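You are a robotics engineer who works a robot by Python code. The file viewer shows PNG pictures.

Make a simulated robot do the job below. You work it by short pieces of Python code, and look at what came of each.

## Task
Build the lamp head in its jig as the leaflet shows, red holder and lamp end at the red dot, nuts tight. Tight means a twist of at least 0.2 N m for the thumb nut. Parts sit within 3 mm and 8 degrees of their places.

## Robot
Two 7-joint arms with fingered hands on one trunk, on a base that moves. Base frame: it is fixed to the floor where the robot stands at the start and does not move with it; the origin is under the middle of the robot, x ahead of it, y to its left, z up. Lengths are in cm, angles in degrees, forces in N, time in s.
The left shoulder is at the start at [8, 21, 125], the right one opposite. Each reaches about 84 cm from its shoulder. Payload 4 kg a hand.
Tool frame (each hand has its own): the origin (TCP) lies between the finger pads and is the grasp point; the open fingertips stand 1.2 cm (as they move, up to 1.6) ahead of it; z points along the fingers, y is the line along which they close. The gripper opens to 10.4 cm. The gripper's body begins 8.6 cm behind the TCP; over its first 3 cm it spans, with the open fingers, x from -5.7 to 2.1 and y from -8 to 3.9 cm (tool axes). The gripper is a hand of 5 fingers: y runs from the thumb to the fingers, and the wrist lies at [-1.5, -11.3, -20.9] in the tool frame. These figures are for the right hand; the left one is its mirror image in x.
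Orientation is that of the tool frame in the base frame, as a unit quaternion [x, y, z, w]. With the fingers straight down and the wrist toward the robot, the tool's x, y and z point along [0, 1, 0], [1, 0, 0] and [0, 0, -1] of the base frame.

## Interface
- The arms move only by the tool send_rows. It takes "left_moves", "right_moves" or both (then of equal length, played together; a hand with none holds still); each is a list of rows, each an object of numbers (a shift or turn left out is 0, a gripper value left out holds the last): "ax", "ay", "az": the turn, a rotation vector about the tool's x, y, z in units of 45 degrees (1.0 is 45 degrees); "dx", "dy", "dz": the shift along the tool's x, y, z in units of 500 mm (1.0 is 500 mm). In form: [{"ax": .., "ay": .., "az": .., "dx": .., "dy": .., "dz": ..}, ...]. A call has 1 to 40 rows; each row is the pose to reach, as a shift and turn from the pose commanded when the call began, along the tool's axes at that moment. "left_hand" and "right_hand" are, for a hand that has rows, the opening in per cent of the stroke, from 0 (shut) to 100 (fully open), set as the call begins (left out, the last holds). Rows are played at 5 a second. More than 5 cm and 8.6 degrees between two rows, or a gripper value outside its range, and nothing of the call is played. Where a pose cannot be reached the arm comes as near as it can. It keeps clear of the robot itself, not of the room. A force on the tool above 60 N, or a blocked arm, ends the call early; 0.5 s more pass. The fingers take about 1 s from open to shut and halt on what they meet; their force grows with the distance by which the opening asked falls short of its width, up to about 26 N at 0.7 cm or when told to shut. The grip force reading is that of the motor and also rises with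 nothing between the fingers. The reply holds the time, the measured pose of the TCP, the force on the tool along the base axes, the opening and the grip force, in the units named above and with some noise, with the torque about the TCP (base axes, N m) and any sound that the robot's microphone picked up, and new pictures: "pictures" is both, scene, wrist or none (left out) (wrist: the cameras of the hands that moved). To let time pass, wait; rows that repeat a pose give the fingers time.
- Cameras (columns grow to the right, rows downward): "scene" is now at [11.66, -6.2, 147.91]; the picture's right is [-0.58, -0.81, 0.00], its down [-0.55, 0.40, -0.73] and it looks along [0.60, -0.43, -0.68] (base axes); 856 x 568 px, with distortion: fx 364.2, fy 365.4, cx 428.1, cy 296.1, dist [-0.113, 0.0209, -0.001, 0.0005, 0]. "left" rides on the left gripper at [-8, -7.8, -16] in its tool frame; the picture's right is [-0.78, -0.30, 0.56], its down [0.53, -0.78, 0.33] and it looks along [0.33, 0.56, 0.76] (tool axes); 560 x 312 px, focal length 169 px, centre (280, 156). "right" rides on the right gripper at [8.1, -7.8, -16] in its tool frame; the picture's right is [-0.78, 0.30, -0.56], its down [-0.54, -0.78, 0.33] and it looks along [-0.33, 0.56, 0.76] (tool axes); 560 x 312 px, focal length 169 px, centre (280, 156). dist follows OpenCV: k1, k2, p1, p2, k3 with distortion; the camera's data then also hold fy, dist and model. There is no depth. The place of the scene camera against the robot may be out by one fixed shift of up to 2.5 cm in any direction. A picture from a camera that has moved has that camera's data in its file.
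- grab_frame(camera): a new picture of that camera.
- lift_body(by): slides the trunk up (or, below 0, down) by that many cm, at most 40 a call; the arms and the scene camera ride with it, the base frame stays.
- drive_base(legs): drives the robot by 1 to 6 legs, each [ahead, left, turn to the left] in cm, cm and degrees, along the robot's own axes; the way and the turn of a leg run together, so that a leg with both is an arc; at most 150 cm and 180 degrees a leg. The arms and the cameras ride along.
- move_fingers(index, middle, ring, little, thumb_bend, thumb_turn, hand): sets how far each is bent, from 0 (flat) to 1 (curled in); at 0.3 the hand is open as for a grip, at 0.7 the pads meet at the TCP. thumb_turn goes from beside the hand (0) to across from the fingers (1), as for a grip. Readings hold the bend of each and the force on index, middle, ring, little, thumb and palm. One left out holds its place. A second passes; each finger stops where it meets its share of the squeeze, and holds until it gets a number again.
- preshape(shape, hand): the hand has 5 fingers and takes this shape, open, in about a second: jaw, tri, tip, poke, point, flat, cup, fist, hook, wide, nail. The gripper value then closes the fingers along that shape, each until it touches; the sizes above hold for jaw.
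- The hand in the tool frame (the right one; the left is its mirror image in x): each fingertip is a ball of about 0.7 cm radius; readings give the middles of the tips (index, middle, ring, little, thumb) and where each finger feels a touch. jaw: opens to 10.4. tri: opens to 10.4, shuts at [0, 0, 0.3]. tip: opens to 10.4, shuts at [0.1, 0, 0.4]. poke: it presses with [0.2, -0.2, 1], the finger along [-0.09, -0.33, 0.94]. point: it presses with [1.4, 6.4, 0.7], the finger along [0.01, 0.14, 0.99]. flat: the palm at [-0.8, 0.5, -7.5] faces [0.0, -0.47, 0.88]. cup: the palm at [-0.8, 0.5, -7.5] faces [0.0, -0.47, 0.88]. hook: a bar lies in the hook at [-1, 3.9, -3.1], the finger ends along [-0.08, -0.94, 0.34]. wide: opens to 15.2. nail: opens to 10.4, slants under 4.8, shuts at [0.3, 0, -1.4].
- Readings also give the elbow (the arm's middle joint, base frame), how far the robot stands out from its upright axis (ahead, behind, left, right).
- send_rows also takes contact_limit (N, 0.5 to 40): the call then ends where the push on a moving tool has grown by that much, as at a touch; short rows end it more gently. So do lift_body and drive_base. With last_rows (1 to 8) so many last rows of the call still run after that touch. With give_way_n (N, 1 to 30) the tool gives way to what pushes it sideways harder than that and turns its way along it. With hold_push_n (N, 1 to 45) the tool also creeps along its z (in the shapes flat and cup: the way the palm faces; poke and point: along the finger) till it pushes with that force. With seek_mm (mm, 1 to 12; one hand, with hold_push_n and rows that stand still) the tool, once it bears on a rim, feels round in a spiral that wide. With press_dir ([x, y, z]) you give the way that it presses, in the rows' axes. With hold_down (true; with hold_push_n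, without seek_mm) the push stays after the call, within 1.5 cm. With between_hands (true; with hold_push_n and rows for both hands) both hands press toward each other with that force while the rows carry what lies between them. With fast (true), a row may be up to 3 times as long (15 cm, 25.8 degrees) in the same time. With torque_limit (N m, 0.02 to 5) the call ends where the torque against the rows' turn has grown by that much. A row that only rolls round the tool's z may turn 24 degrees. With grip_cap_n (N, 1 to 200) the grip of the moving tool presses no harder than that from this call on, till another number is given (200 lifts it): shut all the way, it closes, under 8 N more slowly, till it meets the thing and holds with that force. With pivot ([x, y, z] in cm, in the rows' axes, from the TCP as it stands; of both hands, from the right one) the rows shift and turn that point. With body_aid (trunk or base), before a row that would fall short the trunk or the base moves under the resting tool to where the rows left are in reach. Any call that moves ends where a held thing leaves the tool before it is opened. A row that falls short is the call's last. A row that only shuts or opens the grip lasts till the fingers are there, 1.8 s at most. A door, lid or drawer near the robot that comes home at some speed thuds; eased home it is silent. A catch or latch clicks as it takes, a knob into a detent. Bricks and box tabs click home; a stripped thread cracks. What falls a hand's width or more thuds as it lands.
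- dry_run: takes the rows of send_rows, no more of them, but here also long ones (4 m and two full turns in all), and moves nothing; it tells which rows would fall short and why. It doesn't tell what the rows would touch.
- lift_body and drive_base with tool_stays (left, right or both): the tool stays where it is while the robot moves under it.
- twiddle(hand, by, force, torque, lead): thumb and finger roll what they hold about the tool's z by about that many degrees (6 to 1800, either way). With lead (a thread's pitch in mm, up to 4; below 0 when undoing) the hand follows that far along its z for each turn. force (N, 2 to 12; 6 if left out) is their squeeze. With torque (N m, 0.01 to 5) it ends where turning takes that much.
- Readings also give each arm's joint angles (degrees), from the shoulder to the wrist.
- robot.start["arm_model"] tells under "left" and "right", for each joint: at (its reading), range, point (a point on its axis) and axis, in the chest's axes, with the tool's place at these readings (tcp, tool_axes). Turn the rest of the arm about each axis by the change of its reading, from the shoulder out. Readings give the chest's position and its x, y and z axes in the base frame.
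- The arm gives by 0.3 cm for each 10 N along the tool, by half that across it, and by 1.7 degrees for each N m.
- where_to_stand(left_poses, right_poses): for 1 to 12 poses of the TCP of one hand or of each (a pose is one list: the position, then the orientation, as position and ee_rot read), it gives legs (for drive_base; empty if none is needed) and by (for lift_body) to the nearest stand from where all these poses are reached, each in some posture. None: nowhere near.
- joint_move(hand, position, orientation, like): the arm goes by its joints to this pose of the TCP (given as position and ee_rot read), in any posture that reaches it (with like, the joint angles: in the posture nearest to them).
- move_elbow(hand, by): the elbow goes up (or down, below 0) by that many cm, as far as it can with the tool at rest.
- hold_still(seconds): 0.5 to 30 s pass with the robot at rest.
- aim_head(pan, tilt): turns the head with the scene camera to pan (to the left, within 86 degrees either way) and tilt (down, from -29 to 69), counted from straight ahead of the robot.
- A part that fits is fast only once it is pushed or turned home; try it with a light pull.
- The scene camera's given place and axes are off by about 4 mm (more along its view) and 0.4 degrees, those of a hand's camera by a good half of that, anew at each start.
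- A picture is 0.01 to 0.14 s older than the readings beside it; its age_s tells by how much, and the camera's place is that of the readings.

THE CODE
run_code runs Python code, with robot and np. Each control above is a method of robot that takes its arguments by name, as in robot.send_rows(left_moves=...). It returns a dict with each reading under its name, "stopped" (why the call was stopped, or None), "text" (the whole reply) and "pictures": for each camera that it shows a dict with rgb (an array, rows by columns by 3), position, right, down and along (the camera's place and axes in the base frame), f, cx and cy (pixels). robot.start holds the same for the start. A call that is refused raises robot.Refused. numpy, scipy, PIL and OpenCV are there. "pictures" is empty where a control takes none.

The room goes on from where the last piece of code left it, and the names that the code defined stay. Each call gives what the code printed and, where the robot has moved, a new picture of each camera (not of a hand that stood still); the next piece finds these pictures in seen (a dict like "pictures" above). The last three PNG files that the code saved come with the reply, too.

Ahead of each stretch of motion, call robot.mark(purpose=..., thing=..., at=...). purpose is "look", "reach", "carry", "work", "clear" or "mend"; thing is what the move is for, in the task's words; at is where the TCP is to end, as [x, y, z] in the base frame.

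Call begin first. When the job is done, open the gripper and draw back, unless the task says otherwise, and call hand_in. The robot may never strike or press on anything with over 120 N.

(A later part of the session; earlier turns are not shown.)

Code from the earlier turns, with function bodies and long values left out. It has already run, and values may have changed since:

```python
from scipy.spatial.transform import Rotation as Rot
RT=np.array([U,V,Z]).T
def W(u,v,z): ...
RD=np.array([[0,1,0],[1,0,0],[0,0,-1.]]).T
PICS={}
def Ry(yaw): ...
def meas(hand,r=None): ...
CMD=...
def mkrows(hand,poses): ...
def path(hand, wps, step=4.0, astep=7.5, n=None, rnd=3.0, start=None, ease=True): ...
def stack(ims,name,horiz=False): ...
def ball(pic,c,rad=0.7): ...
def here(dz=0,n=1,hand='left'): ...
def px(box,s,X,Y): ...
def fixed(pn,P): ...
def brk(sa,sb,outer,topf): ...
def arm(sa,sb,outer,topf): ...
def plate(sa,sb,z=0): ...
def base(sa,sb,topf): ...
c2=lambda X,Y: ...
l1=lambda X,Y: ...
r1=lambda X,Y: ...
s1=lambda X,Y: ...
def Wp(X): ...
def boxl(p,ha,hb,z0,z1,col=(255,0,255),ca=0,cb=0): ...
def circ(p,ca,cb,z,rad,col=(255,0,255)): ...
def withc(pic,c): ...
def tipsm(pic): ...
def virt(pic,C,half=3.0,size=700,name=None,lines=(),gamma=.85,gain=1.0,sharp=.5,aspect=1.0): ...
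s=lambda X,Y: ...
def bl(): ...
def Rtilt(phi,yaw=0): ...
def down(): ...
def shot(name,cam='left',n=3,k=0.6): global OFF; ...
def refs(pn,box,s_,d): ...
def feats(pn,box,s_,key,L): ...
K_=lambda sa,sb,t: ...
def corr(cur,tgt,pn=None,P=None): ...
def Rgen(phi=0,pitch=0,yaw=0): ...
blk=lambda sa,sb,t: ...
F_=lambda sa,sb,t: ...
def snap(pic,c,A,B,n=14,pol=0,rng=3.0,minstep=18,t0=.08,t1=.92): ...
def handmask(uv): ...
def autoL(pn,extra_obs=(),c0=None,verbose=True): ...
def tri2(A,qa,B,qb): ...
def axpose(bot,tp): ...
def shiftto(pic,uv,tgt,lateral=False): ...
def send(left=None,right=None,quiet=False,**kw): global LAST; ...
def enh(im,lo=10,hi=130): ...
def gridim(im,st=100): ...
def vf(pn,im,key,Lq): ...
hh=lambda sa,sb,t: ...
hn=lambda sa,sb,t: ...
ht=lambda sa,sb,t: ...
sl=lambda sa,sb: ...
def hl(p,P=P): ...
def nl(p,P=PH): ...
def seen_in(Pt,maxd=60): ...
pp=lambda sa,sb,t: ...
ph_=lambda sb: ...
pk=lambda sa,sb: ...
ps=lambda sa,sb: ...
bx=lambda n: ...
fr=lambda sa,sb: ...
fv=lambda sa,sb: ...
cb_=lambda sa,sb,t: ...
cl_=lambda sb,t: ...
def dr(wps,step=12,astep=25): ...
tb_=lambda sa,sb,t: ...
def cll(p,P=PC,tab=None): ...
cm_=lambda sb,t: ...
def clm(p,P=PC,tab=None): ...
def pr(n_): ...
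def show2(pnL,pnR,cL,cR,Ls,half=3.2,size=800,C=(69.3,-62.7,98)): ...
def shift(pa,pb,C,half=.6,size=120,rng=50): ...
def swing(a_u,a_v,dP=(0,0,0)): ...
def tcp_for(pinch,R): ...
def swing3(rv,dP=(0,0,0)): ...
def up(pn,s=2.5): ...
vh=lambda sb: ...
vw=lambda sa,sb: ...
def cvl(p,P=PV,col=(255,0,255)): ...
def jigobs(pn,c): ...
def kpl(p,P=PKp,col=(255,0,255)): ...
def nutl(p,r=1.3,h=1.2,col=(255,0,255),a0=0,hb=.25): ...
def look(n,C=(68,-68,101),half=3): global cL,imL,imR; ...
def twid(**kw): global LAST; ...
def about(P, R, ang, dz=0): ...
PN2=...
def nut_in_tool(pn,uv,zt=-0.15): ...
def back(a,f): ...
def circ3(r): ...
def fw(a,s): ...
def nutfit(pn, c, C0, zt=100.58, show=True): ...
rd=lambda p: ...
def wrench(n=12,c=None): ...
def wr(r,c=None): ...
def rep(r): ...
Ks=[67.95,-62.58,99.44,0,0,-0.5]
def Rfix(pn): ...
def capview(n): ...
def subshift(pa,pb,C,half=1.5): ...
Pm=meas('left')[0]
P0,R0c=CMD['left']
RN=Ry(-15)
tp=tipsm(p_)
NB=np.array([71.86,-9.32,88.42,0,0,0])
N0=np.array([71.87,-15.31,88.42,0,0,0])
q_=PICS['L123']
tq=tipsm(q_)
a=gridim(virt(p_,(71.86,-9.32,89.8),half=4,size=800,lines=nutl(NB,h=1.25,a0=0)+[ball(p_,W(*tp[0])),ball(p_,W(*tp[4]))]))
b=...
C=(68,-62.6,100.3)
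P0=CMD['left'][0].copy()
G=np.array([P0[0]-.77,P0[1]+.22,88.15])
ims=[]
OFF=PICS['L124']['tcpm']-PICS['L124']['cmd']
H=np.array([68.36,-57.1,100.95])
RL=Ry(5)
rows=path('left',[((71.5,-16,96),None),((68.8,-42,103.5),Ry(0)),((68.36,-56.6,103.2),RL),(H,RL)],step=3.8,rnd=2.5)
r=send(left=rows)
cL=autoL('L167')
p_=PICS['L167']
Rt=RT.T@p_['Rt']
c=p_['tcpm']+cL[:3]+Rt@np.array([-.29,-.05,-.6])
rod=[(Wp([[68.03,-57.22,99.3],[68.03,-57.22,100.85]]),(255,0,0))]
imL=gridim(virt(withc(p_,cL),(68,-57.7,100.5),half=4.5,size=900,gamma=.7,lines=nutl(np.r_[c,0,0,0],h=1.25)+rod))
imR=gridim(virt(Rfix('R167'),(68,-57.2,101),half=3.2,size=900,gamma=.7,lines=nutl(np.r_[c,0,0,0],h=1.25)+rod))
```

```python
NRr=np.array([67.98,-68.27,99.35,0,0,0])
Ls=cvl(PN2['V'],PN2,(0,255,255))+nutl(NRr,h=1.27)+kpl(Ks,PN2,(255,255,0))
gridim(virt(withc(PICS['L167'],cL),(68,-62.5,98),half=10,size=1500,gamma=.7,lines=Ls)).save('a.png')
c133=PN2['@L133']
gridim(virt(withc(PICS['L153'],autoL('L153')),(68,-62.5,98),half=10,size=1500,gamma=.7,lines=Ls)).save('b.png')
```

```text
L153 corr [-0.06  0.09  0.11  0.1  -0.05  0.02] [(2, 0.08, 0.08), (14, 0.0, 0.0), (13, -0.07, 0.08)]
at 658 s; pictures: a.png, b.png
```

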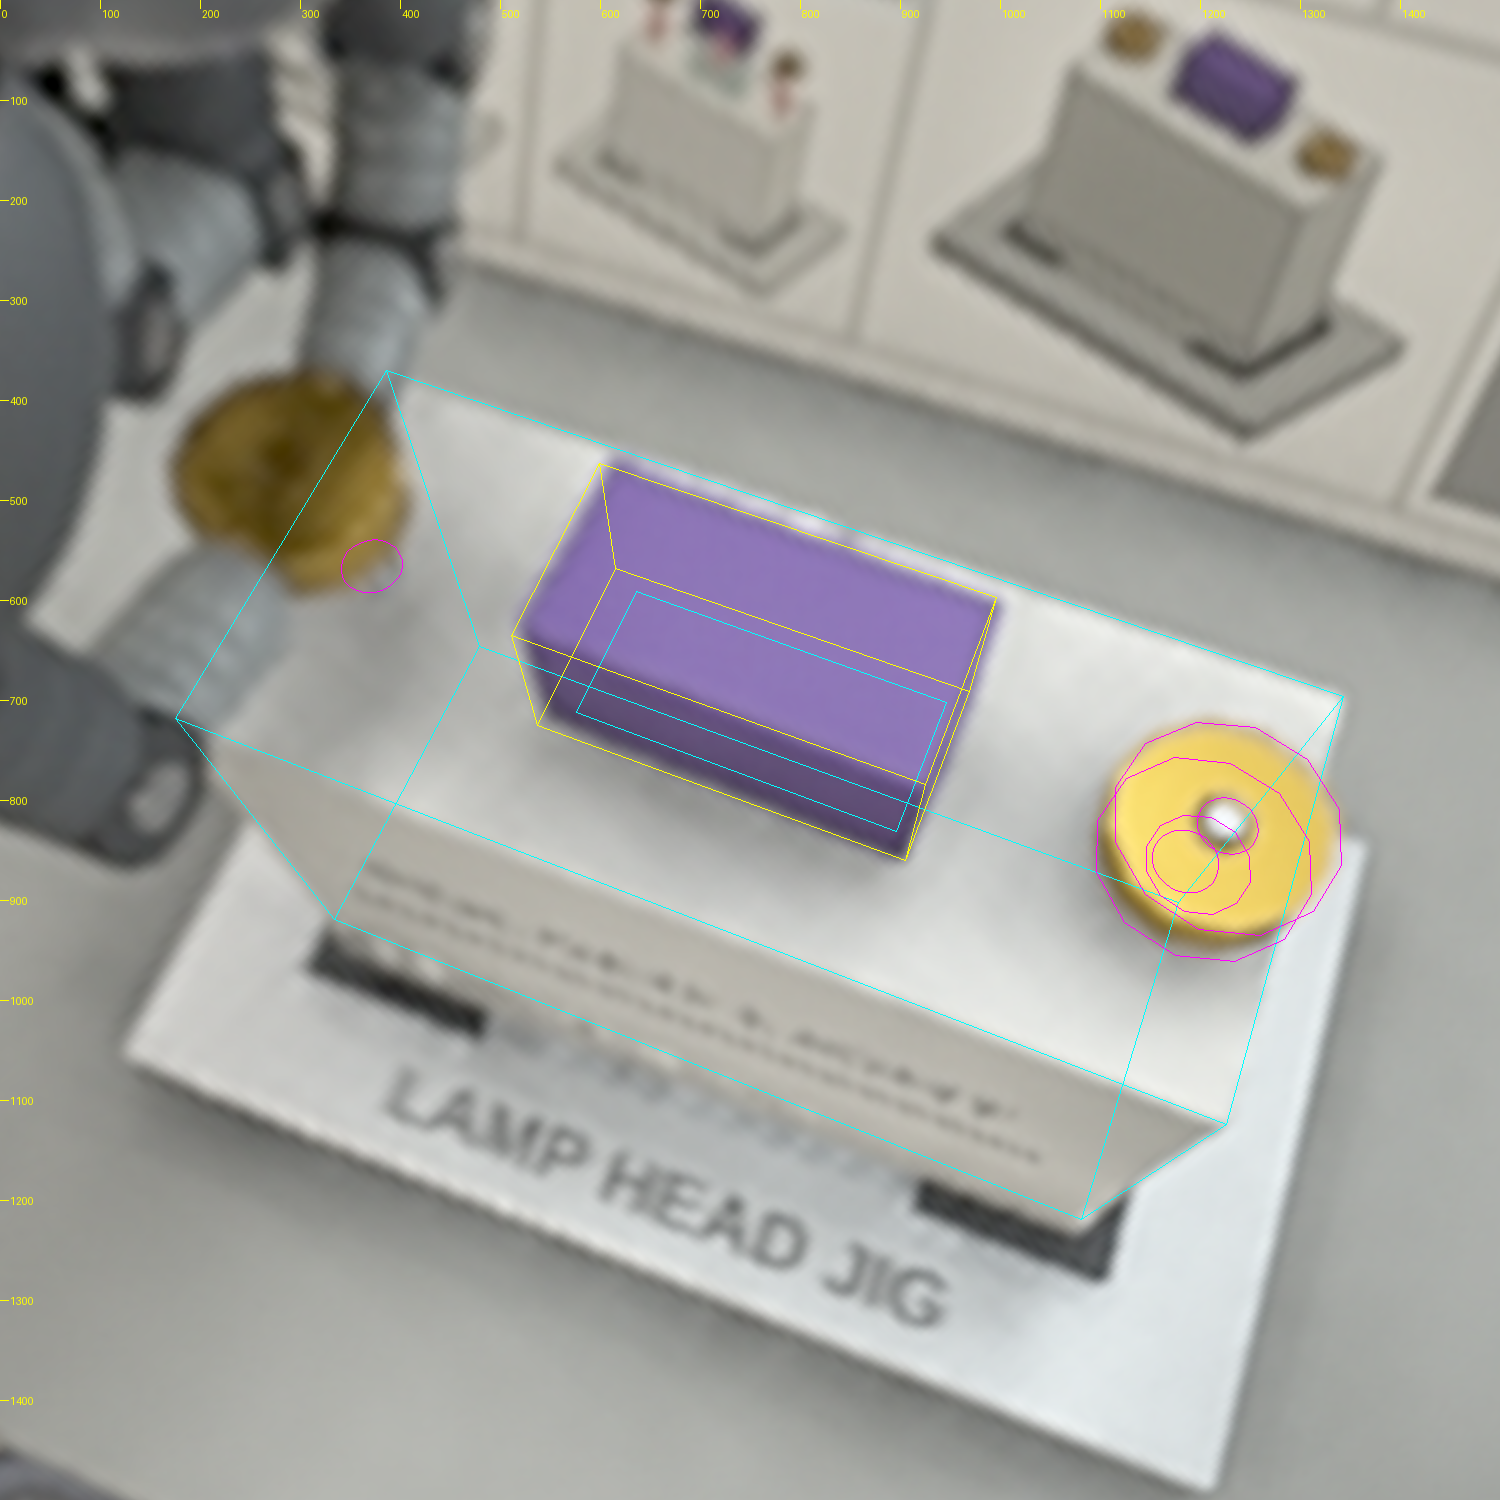

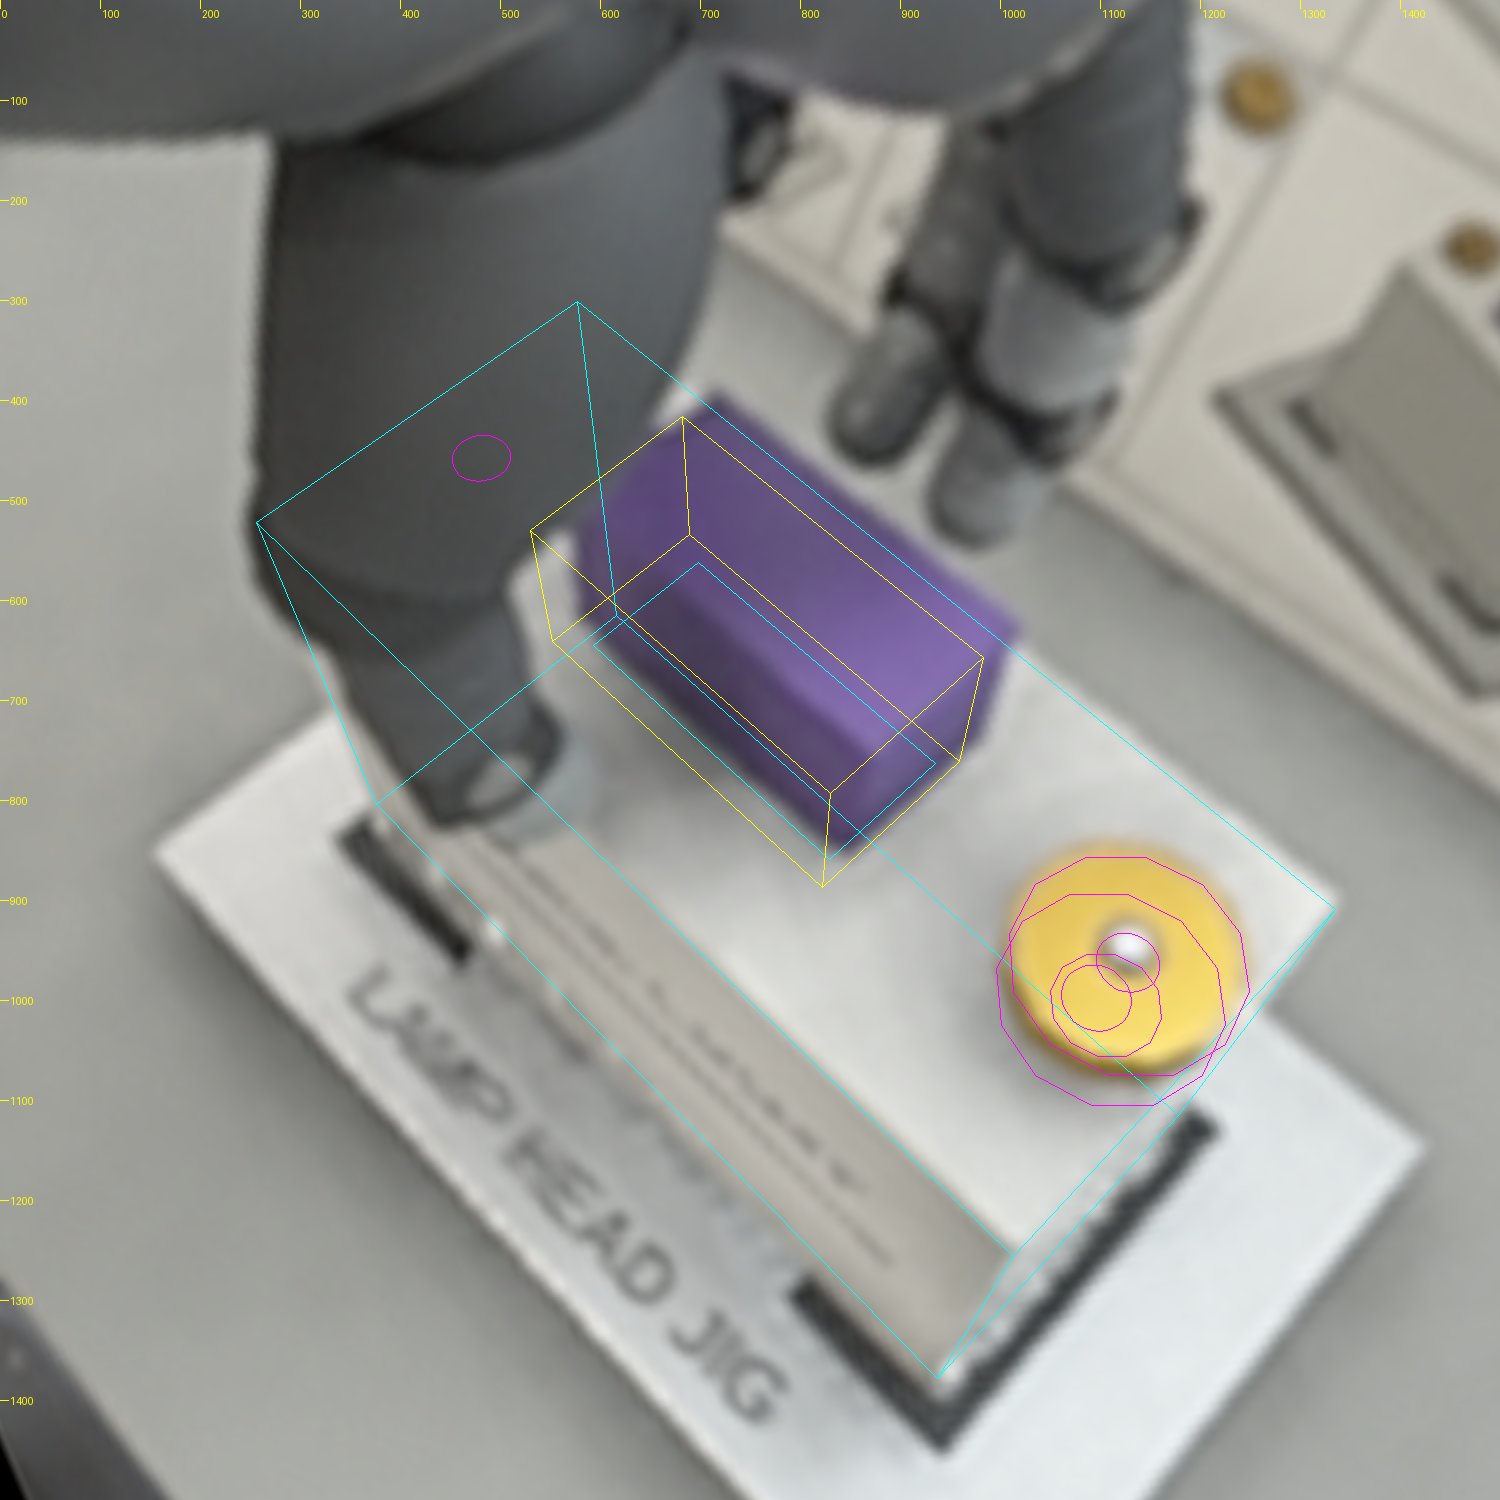

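```python
P0=CMD['left'][0].copy();Pn=P0+[.6,.18,0]
r=send(left=[(P0+[.35,.1,-.1],RL),(Pn+[0,0,-.3],RL),(Pn+[0,0,-.45],RL)],contact_limit=3)
def nutview(n):
    global cL
    shot(f'L{n}','left',8,k=1);shot(f'R{n}','right',12)
    cL=autoL(f'L{n}');p_=PICS[f'L{n}'];Rt=RT.T@p_['Rt'];c=p_['tcpm']+cL[:3]+Rt@np.array([-.25,-.09,-.6]);print('nut',c)
    rod=[(Wp([[68.02,-57.2,99.3],[68.02,-57.2,100.85]]),(255,0,0))]
    a=gridim(virt(withc(p_,cL),(68,-57.7,100.5),half=4.5,size=900,gamma=.7,lines=nutl(np.r_[c,0,0,0],h=1.25)+rod+cvl(PN2['V'],PN2,(0,255,255))[:4]))
    b=gridim(virt(Rfix(f'R{n}'),(68,-57.2,101),half=3.2,size=900,gamma=.7));stack([a,b],'a.png',True)
nutview(168)
```

```text
left t 658.8 stop: None | P [ 68.05 -56.9  100.43] rot [-0.13 -0.19  4.33] dCmd [-0.91  0.02 -0.07] F [-0.76  0.05 -0.3 ] Tq [-0.03 -0.02  0.02] w 1.9 gf 6.1 ff [5.2, 0.0, 0.0, 0.0, 5.1, 0.0]
   > left_touch: [[-0.3, 1.2, -1.44], -, -, -, [-0.27, -1.17, -1.45]]
   > left joints allow a turn about the tool's z of: [160.0, -80.0]
L168 cmd [ 68.96 -56.92 100.5 ] reading-cmd [-0.91  0.02 -0.07] cam-cmd [-0.89 -0.13 -0.03] OFF [-0.9  -0.05 -0.05]
L168 corr [-0.06  0.02 -0.01  0.07  0.03 -0.03] [(14, -0.01, 0.1), (14, -0.0, 0.11)]
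nut [ 67.93 -57.21 101.04]
at 659 s; pictures: scene, left, a.png
```

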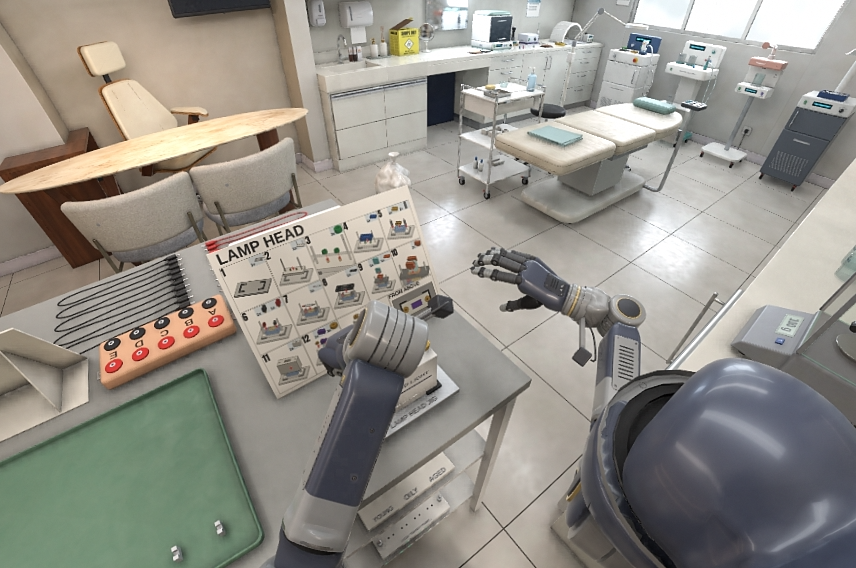

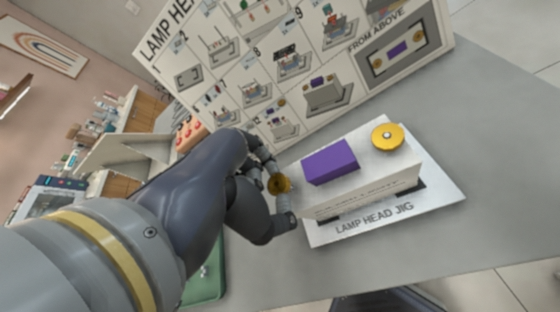

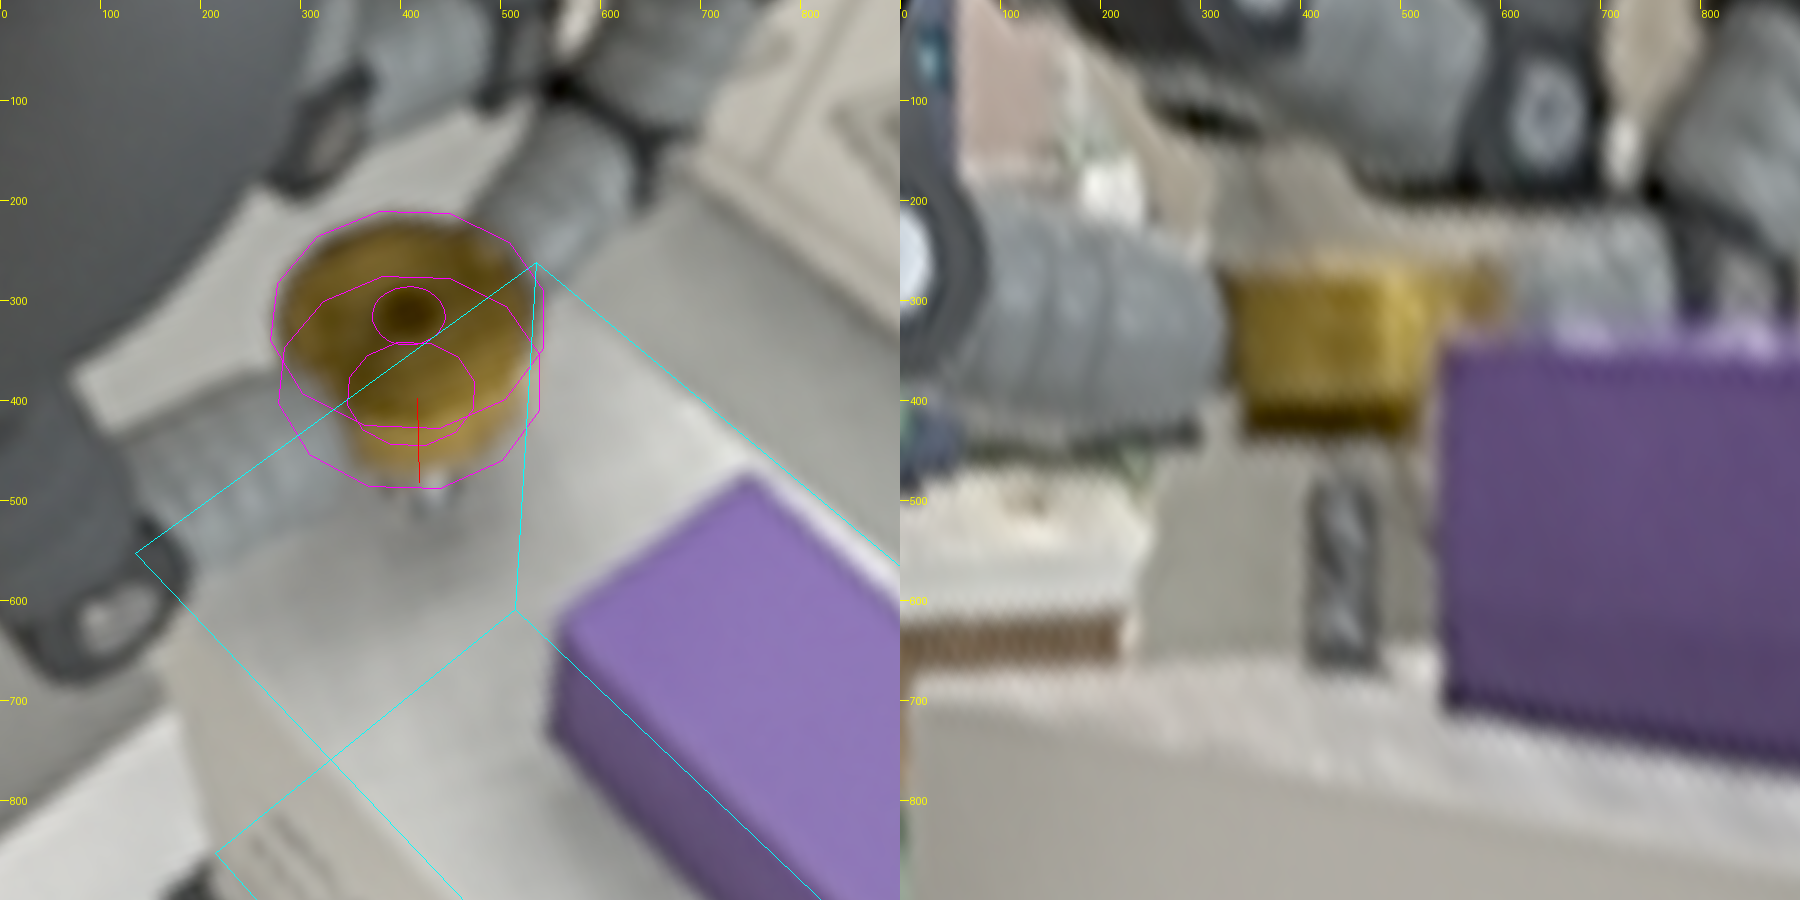

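```python
P0=CMD['left'][0].copy();Pn=P0+[.1,-.03,0]
rows=[(Pn+[0,0,-.03],RL)]+[(Pn+[0,0,-d],RL) for d in (.12,.22,.34,.5,.7,.9,1.08,1.22,1.34,1.45,1.55,1.65)]
r=send(left=rows,contact_limit=3.0)
print(CMD['left'][0]-Pn)
nutview(169)
```

```text
left t 660.7 stop: stopped in row 7 (left hand): the force on the tool changed by as much as was asked; the commanded pose now lies on the row's line, as far along as the tool got | P [ 68.12 -57.03 100.06] rot [-0.13 -0.19  4.33] dCmd [-0.94 -0.08 -0.05] F [-0.59 -0.42 -0.2 ] Tq [ 0.04 -0.03  0.  ] w 1.96 gf 6.1 ff [5.4, 0.0, 0.1, 0.0, 6.7, 0.0]
   > left_touch: [[-0.3, 1.22, -1.34], -, -, -, [-0.21, -1.21, -1.44]]
   > left joints allow a turn about the tool's z of: [160.0, -70.0]
   > stopped in row 7 (left hand): the force on the tool changed by as much as was asked; the commanded pose now lies on the row's line, as far along as the tool got
[ 0.    0.   -0.39]
L169 cmd [ 69.06 -56.95 100.11] reading-cmd [-0.94 -0.08 -0.05] cam-cmd [-0.81 -0.18 -0.11] OFF [-0.87 -0.13 -0.08]
L169 corr [-0.04  0.04 -0.01  0.08  0.02  0.1 ] [(14, -0.01, 0.09), (14, -0.01, 0.11)]
nut [ 68.07 -57.29 100.62]
at 661 s; pictures: scene, left, a.png
```

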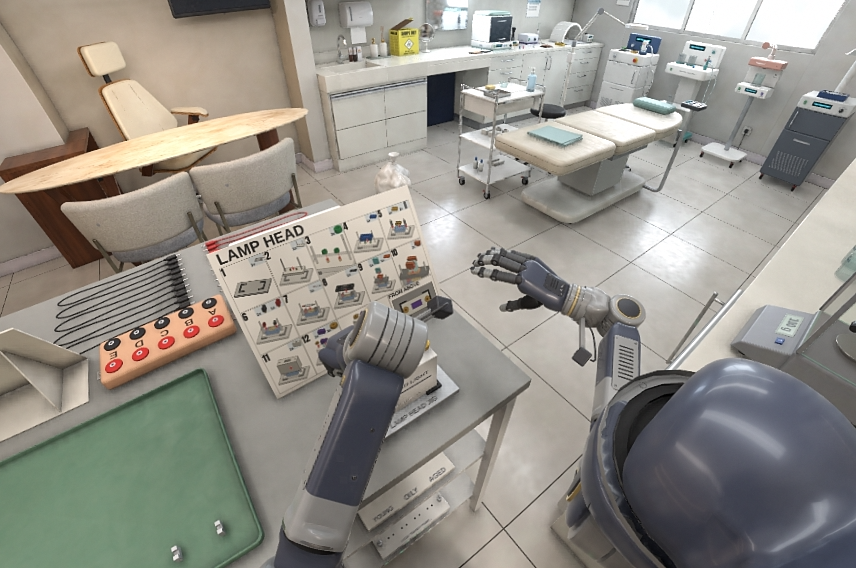

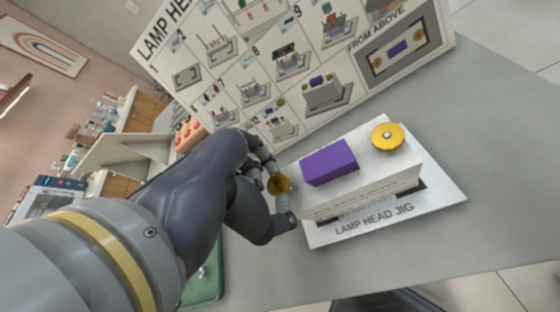

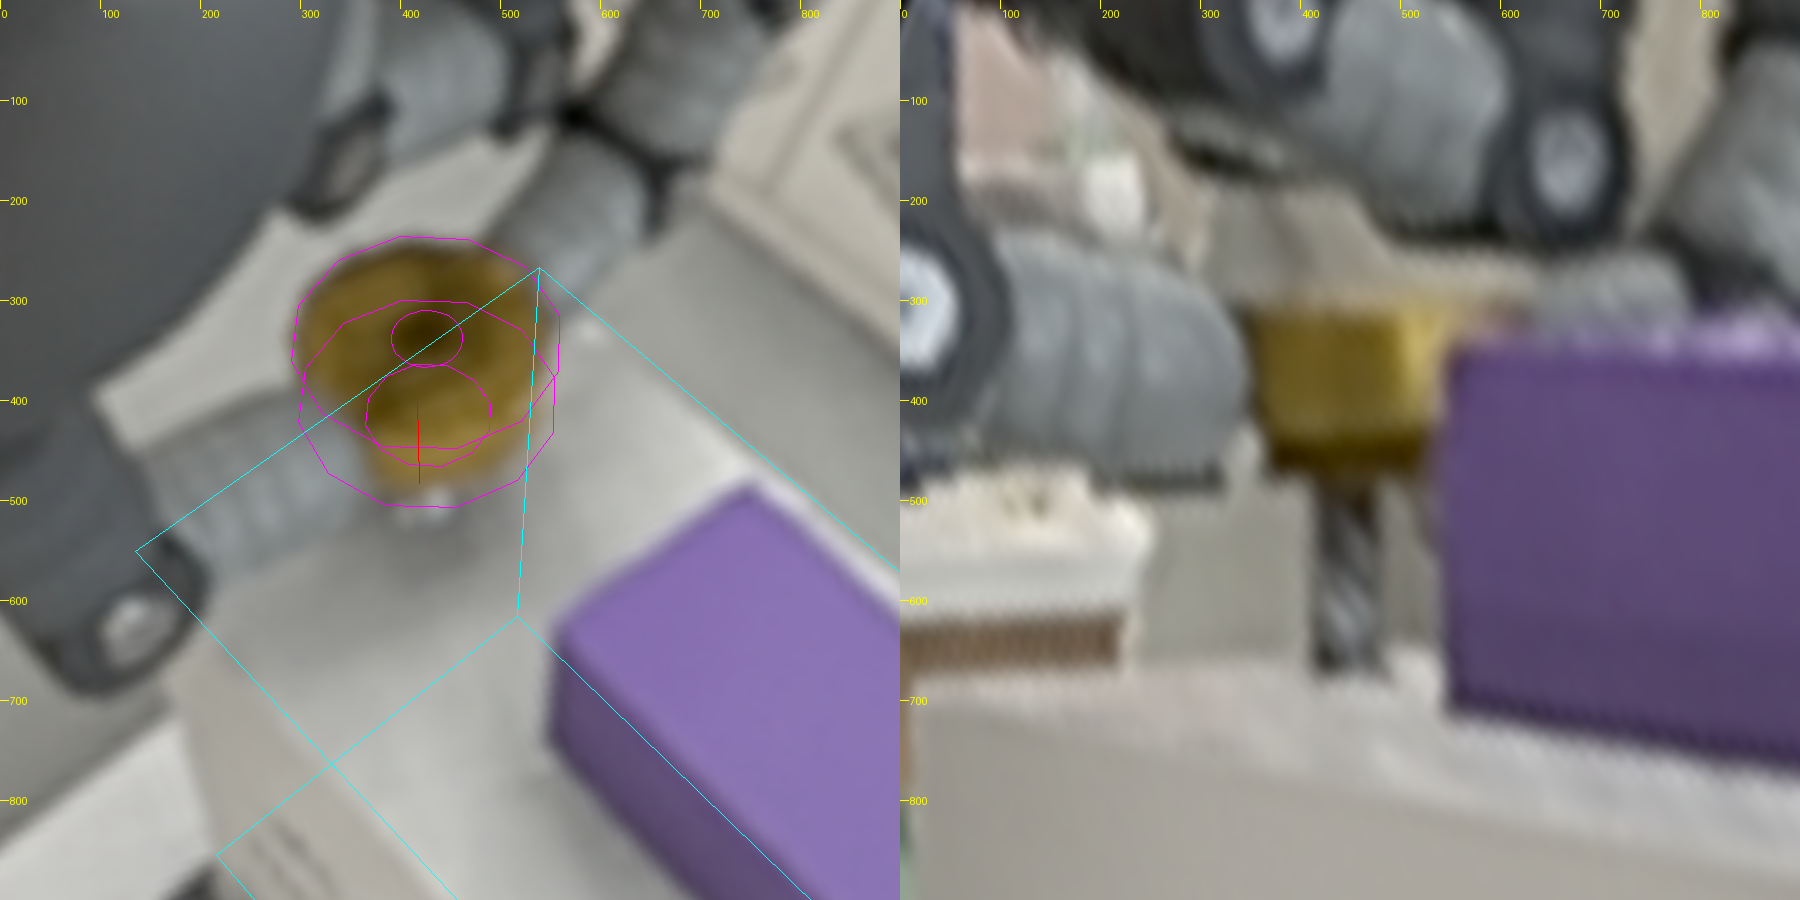

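```python
P0=CMD['left'][0].copy();Pn=P0+[.04,.12,0]
rows=[(P0+[0,.03,.12],RL),(Pn+[0,0,.12],RL)]+[(Pn+[0,0,-d],RL) for d in (0,.1,.2,.34,.5,.68,.84,.96,1.06,1.16,1.26)]
r=send(left=rows,contact_limit=3.0)
print(CMD['left'][0]-Pn)
nutview(170)
```

```text
left t 662.5 stop: stopped in row 6 (left hand): the force on the tool changed by as much as was asked; the commanded pose now lies on the row's line, as far along as the tool got | P [ 68.25 -56.87 100.03] rot [-0.39 -0.15  4.33] dCmd [-0.85 -0.04 -0.08] F [-0.2   0.56  1.5 ] Tq [-0.03  0.01  0.  ] w 1.98 gf 5.5 ff [6.2, 0.0, 0.0, 0.1, 6.3, 0.0]
   > left_touch: [[-0.36, 1.24, -1.38], -, -, -, [-0.31, -1.15, -1.6]]
   > left joints allow a turn about the tool's z of: [160.0, -80.0]
   > stopped in row 6 (left hand): the force on the tool changed by as much as was asked; the commanded pose now lies on the row's line, as far along as the tool got
[0. 0. 0.]
L170 cmd [ 69.1  -56.83 100.11] reading-cmd [-0.85 -0.04 -0.08] cam-cmd [-0.85 -0.14 -0.09] OFF [-0.85 -0.09 -0.08]
L170 corr [-0.05  0.04 -0.01  0.08  0.04  0.08] [(14, -0.0, 0.1), (14, -0.01, 0.11)]
nut [ 68.13 -57.13 100.61]
at 662 s; pictures: scene, a.png
```

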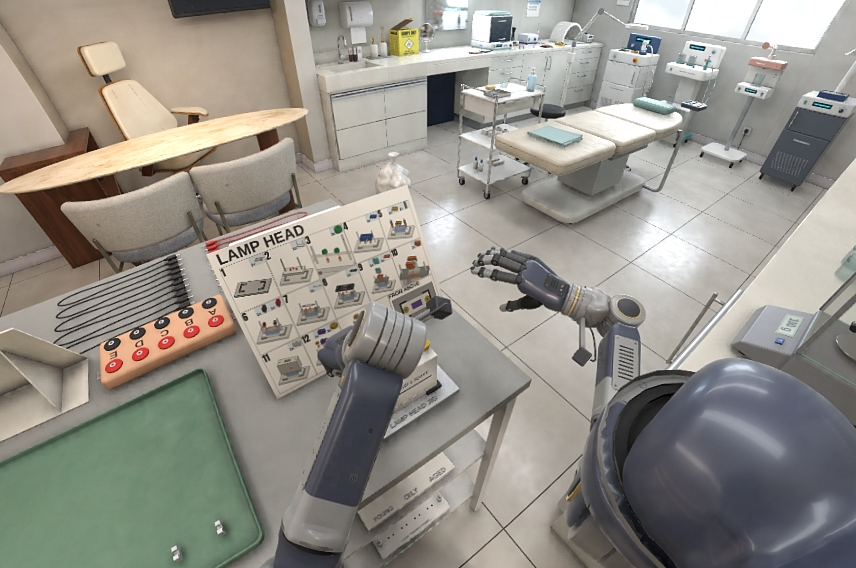

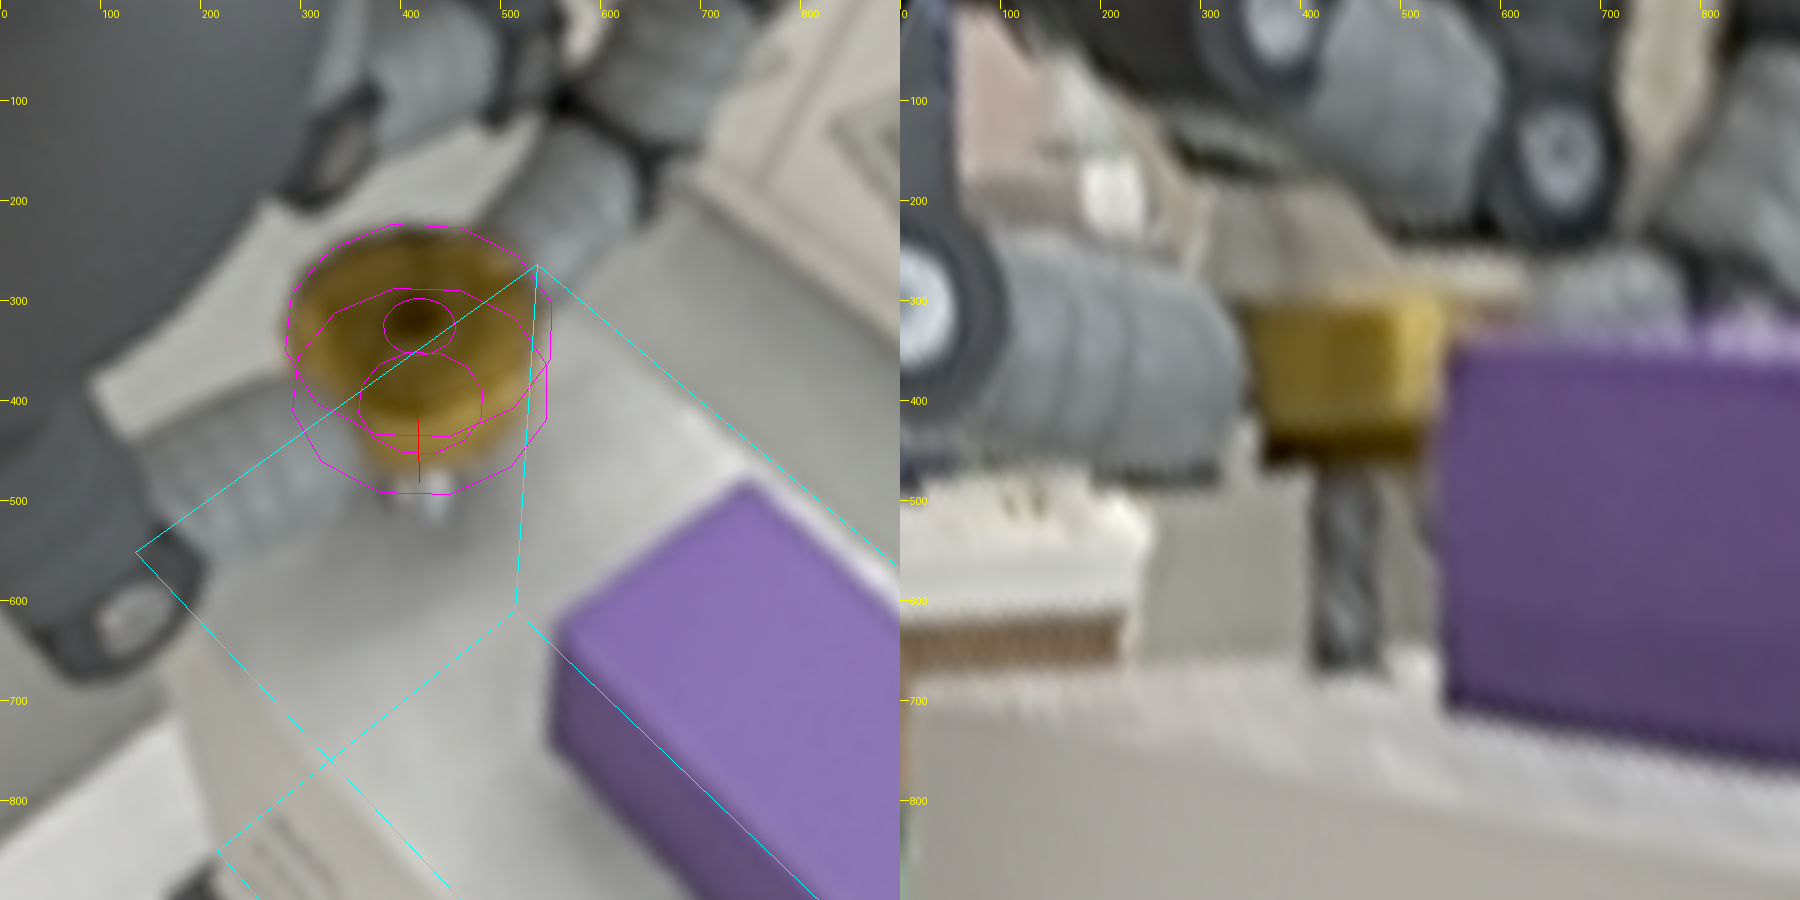

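```python
P0=CMD['left'][0].copy();Pn=P0+[-.11,-.21,0]
rows=[(P0+[-.02,-.04,.14],RL),(Pn+[0,0,.12],RL)]+[(Pn+[0,0,-d],RL) for d in (0,.1,.2,.34,.5,.68,.84,.96,1.06,1.16,1.26)]
r=send(left=rows,contact_limit=3.0)
print(CMD['left'][0]-Pn)
nutview(171)
```

```text
left t 665.6 stop: stopped in row 13 (left hand): the force on the tool changed by as much as was asked; the commanded pose now lies on the row's line, as far along as the tool got | P [ 68.05 -57.05  99.16] rot [-0.29 -0.22  4.26] dCmd [-0.94 -0.01 -0.08] F [-0.99  0.39  0.2 ] Tq [ 0.03 -0.03 -0.01] w 1.97 gf 6.3 ff [5.5, 0.1, 0.1, 0.0, 7.0, 0.0]
   > left_touch: [[-0.31, 1.19, -1.46], -, -, -, [-0.31, -1.22, -1.55]]
   > left joints allow a turn about the tool's z of: [160.0, -70.0]
   > stopped in row 13 (left hand): the force on the tool changed by as much as was asked; the commanded pose now lies on the row's line, as far along as the tool got
[ 0.    0.   -0.87]
L171 cmd [ 68.99 -57.04  99.24] reading-cmd [-0.94 -0.01 -0.08] cam-cmd [-0.85 -0.   -0.18] OFF [-0.89 -0.01 -0.13]
L171 corr [-0.02 -0.01  0.    0.06  0.04  0.03] [(14, -0.05, 0.1), (14, -0.04, 0.11)]
nut [ 68.   -57.31  99.72]
at 666 s; pictures: scene, left, a.png
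```

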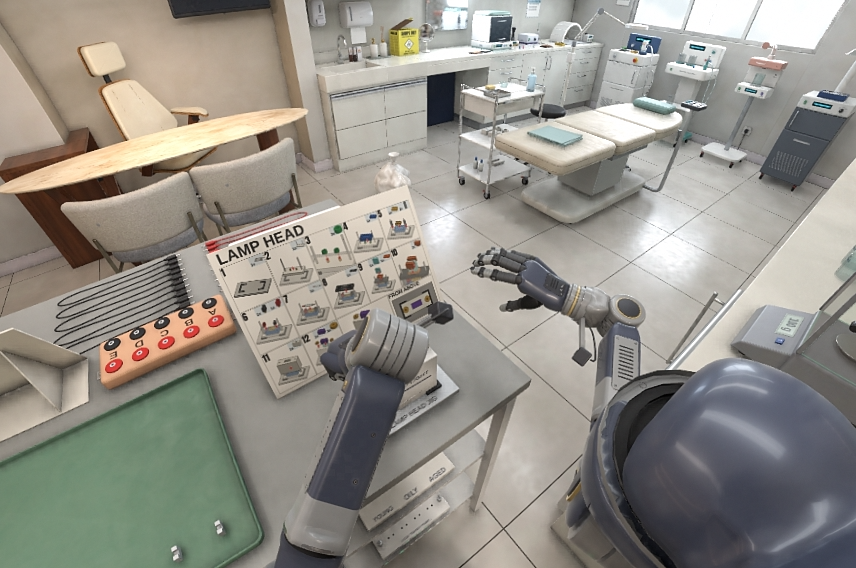

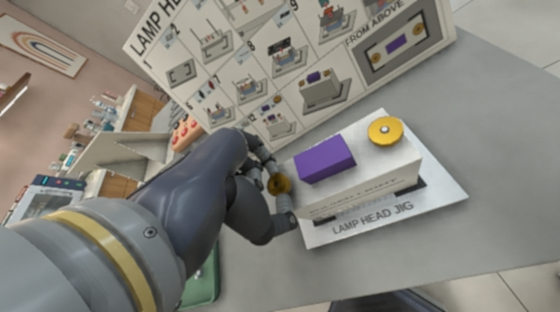

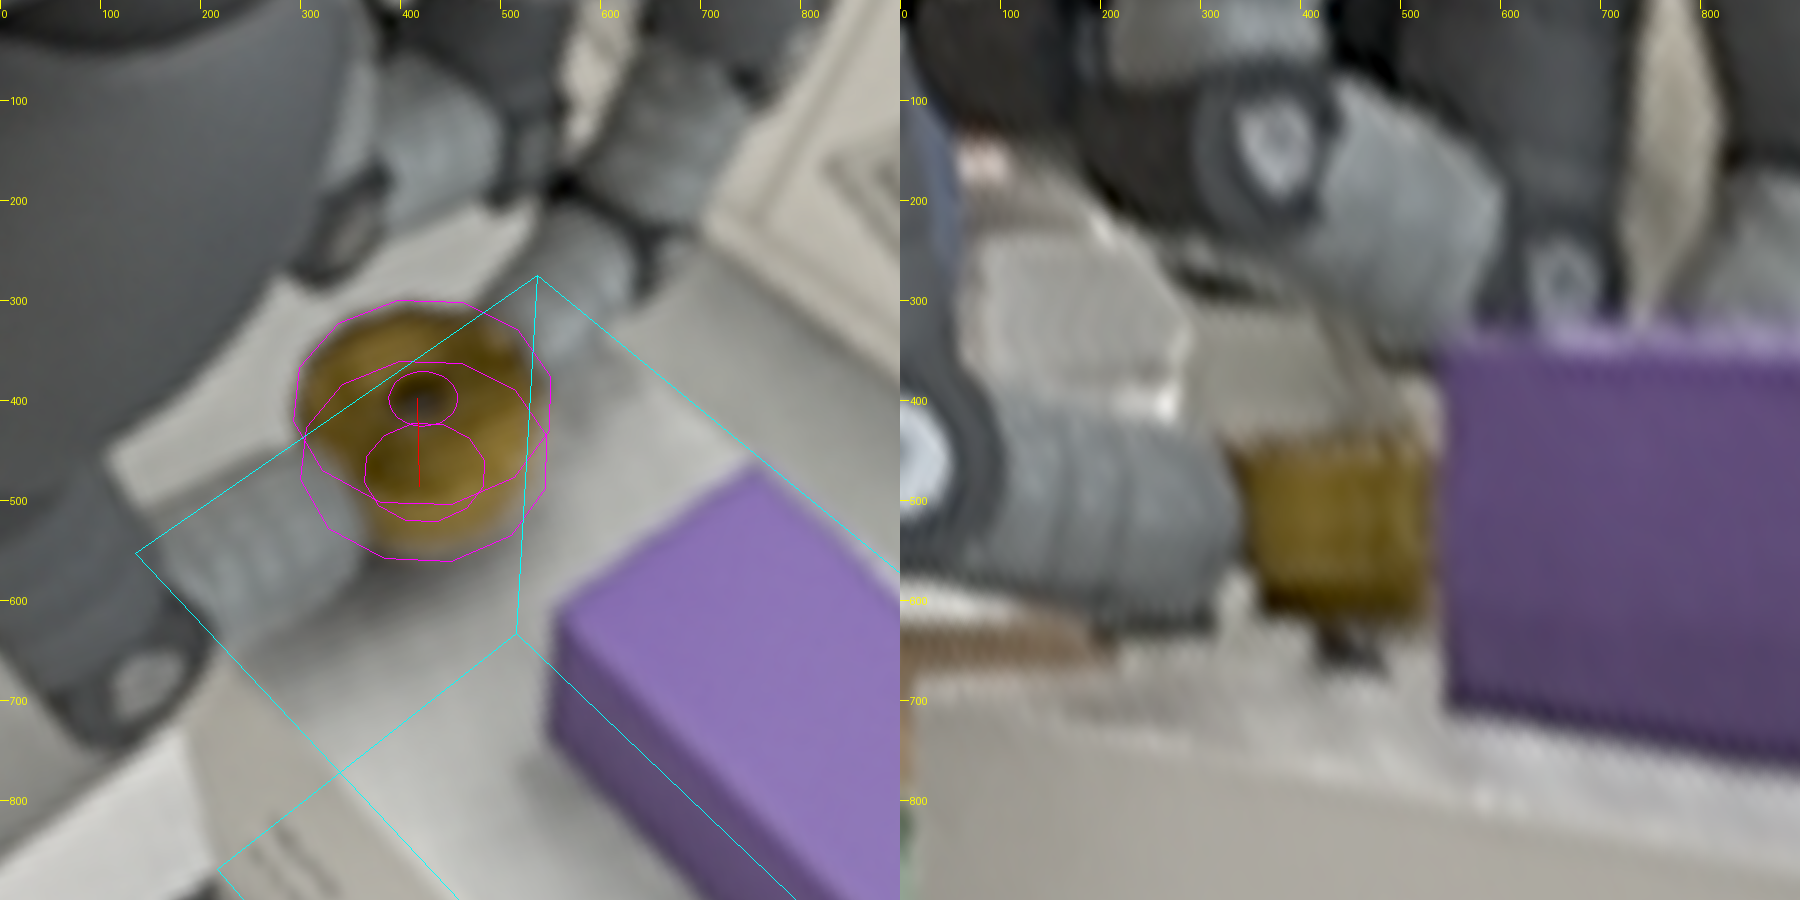

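```python
robot.mark(purpose='work',thing='thumb nut',at=[float(x) for x in W(*(meas('left')[0]+[0,0,-.22]))])
r=twid(by=900,force=6,lead=0.7)
print(r['stopped'],meas('left')[0],Rot.from_matrix(meas('left')[1]@RD.T).as_rotvec(degrees=True))
shot('R172','right',10)
stack([gridim(virt(Rfix(pn),(68,-58.5,100.3),half=3.5,size=900,gamma=.7)) for pn in('R171','R172')],'a.png',True)
```

```text
t: 723.0
left_position: [44.82, -76.78, 98.98]
left_ee_rot: [0.795, 0.607, -0.001, 0.003]
left_ft_force: [0.1, -0.4, -0.2]
left_ft_torque: [0.01, -0.02, 0.0]
left_grip_width: 2.75
left_grip_force: 0.0
left_shape: nail
left_bend: [0.71, 0.95, 0.98, 0.99, 0.5, 1.0]
left_finger forces: [0.0, 0.0, 0.0, 0.0, 0.1, 0.0]
left_fingertips: [[-0.28, 2.08, -1.37], [0.77, -0.24, -5.05], [2.48, -0.62, -5.91], [3.68, -0.58, -6.53], [-0.4, -2.07, -1.5]]
left_joint angles: [-49.4, 46.0, -8.8, 73.8, -26.0, -98.8, 52.8]
fingers rolled: 899.0
strokes: 29
None [ 68.08 -57.18  98.98] [-0.29 -0.22  4.43]
at 723 s; pictures: scene, left, a.png
```

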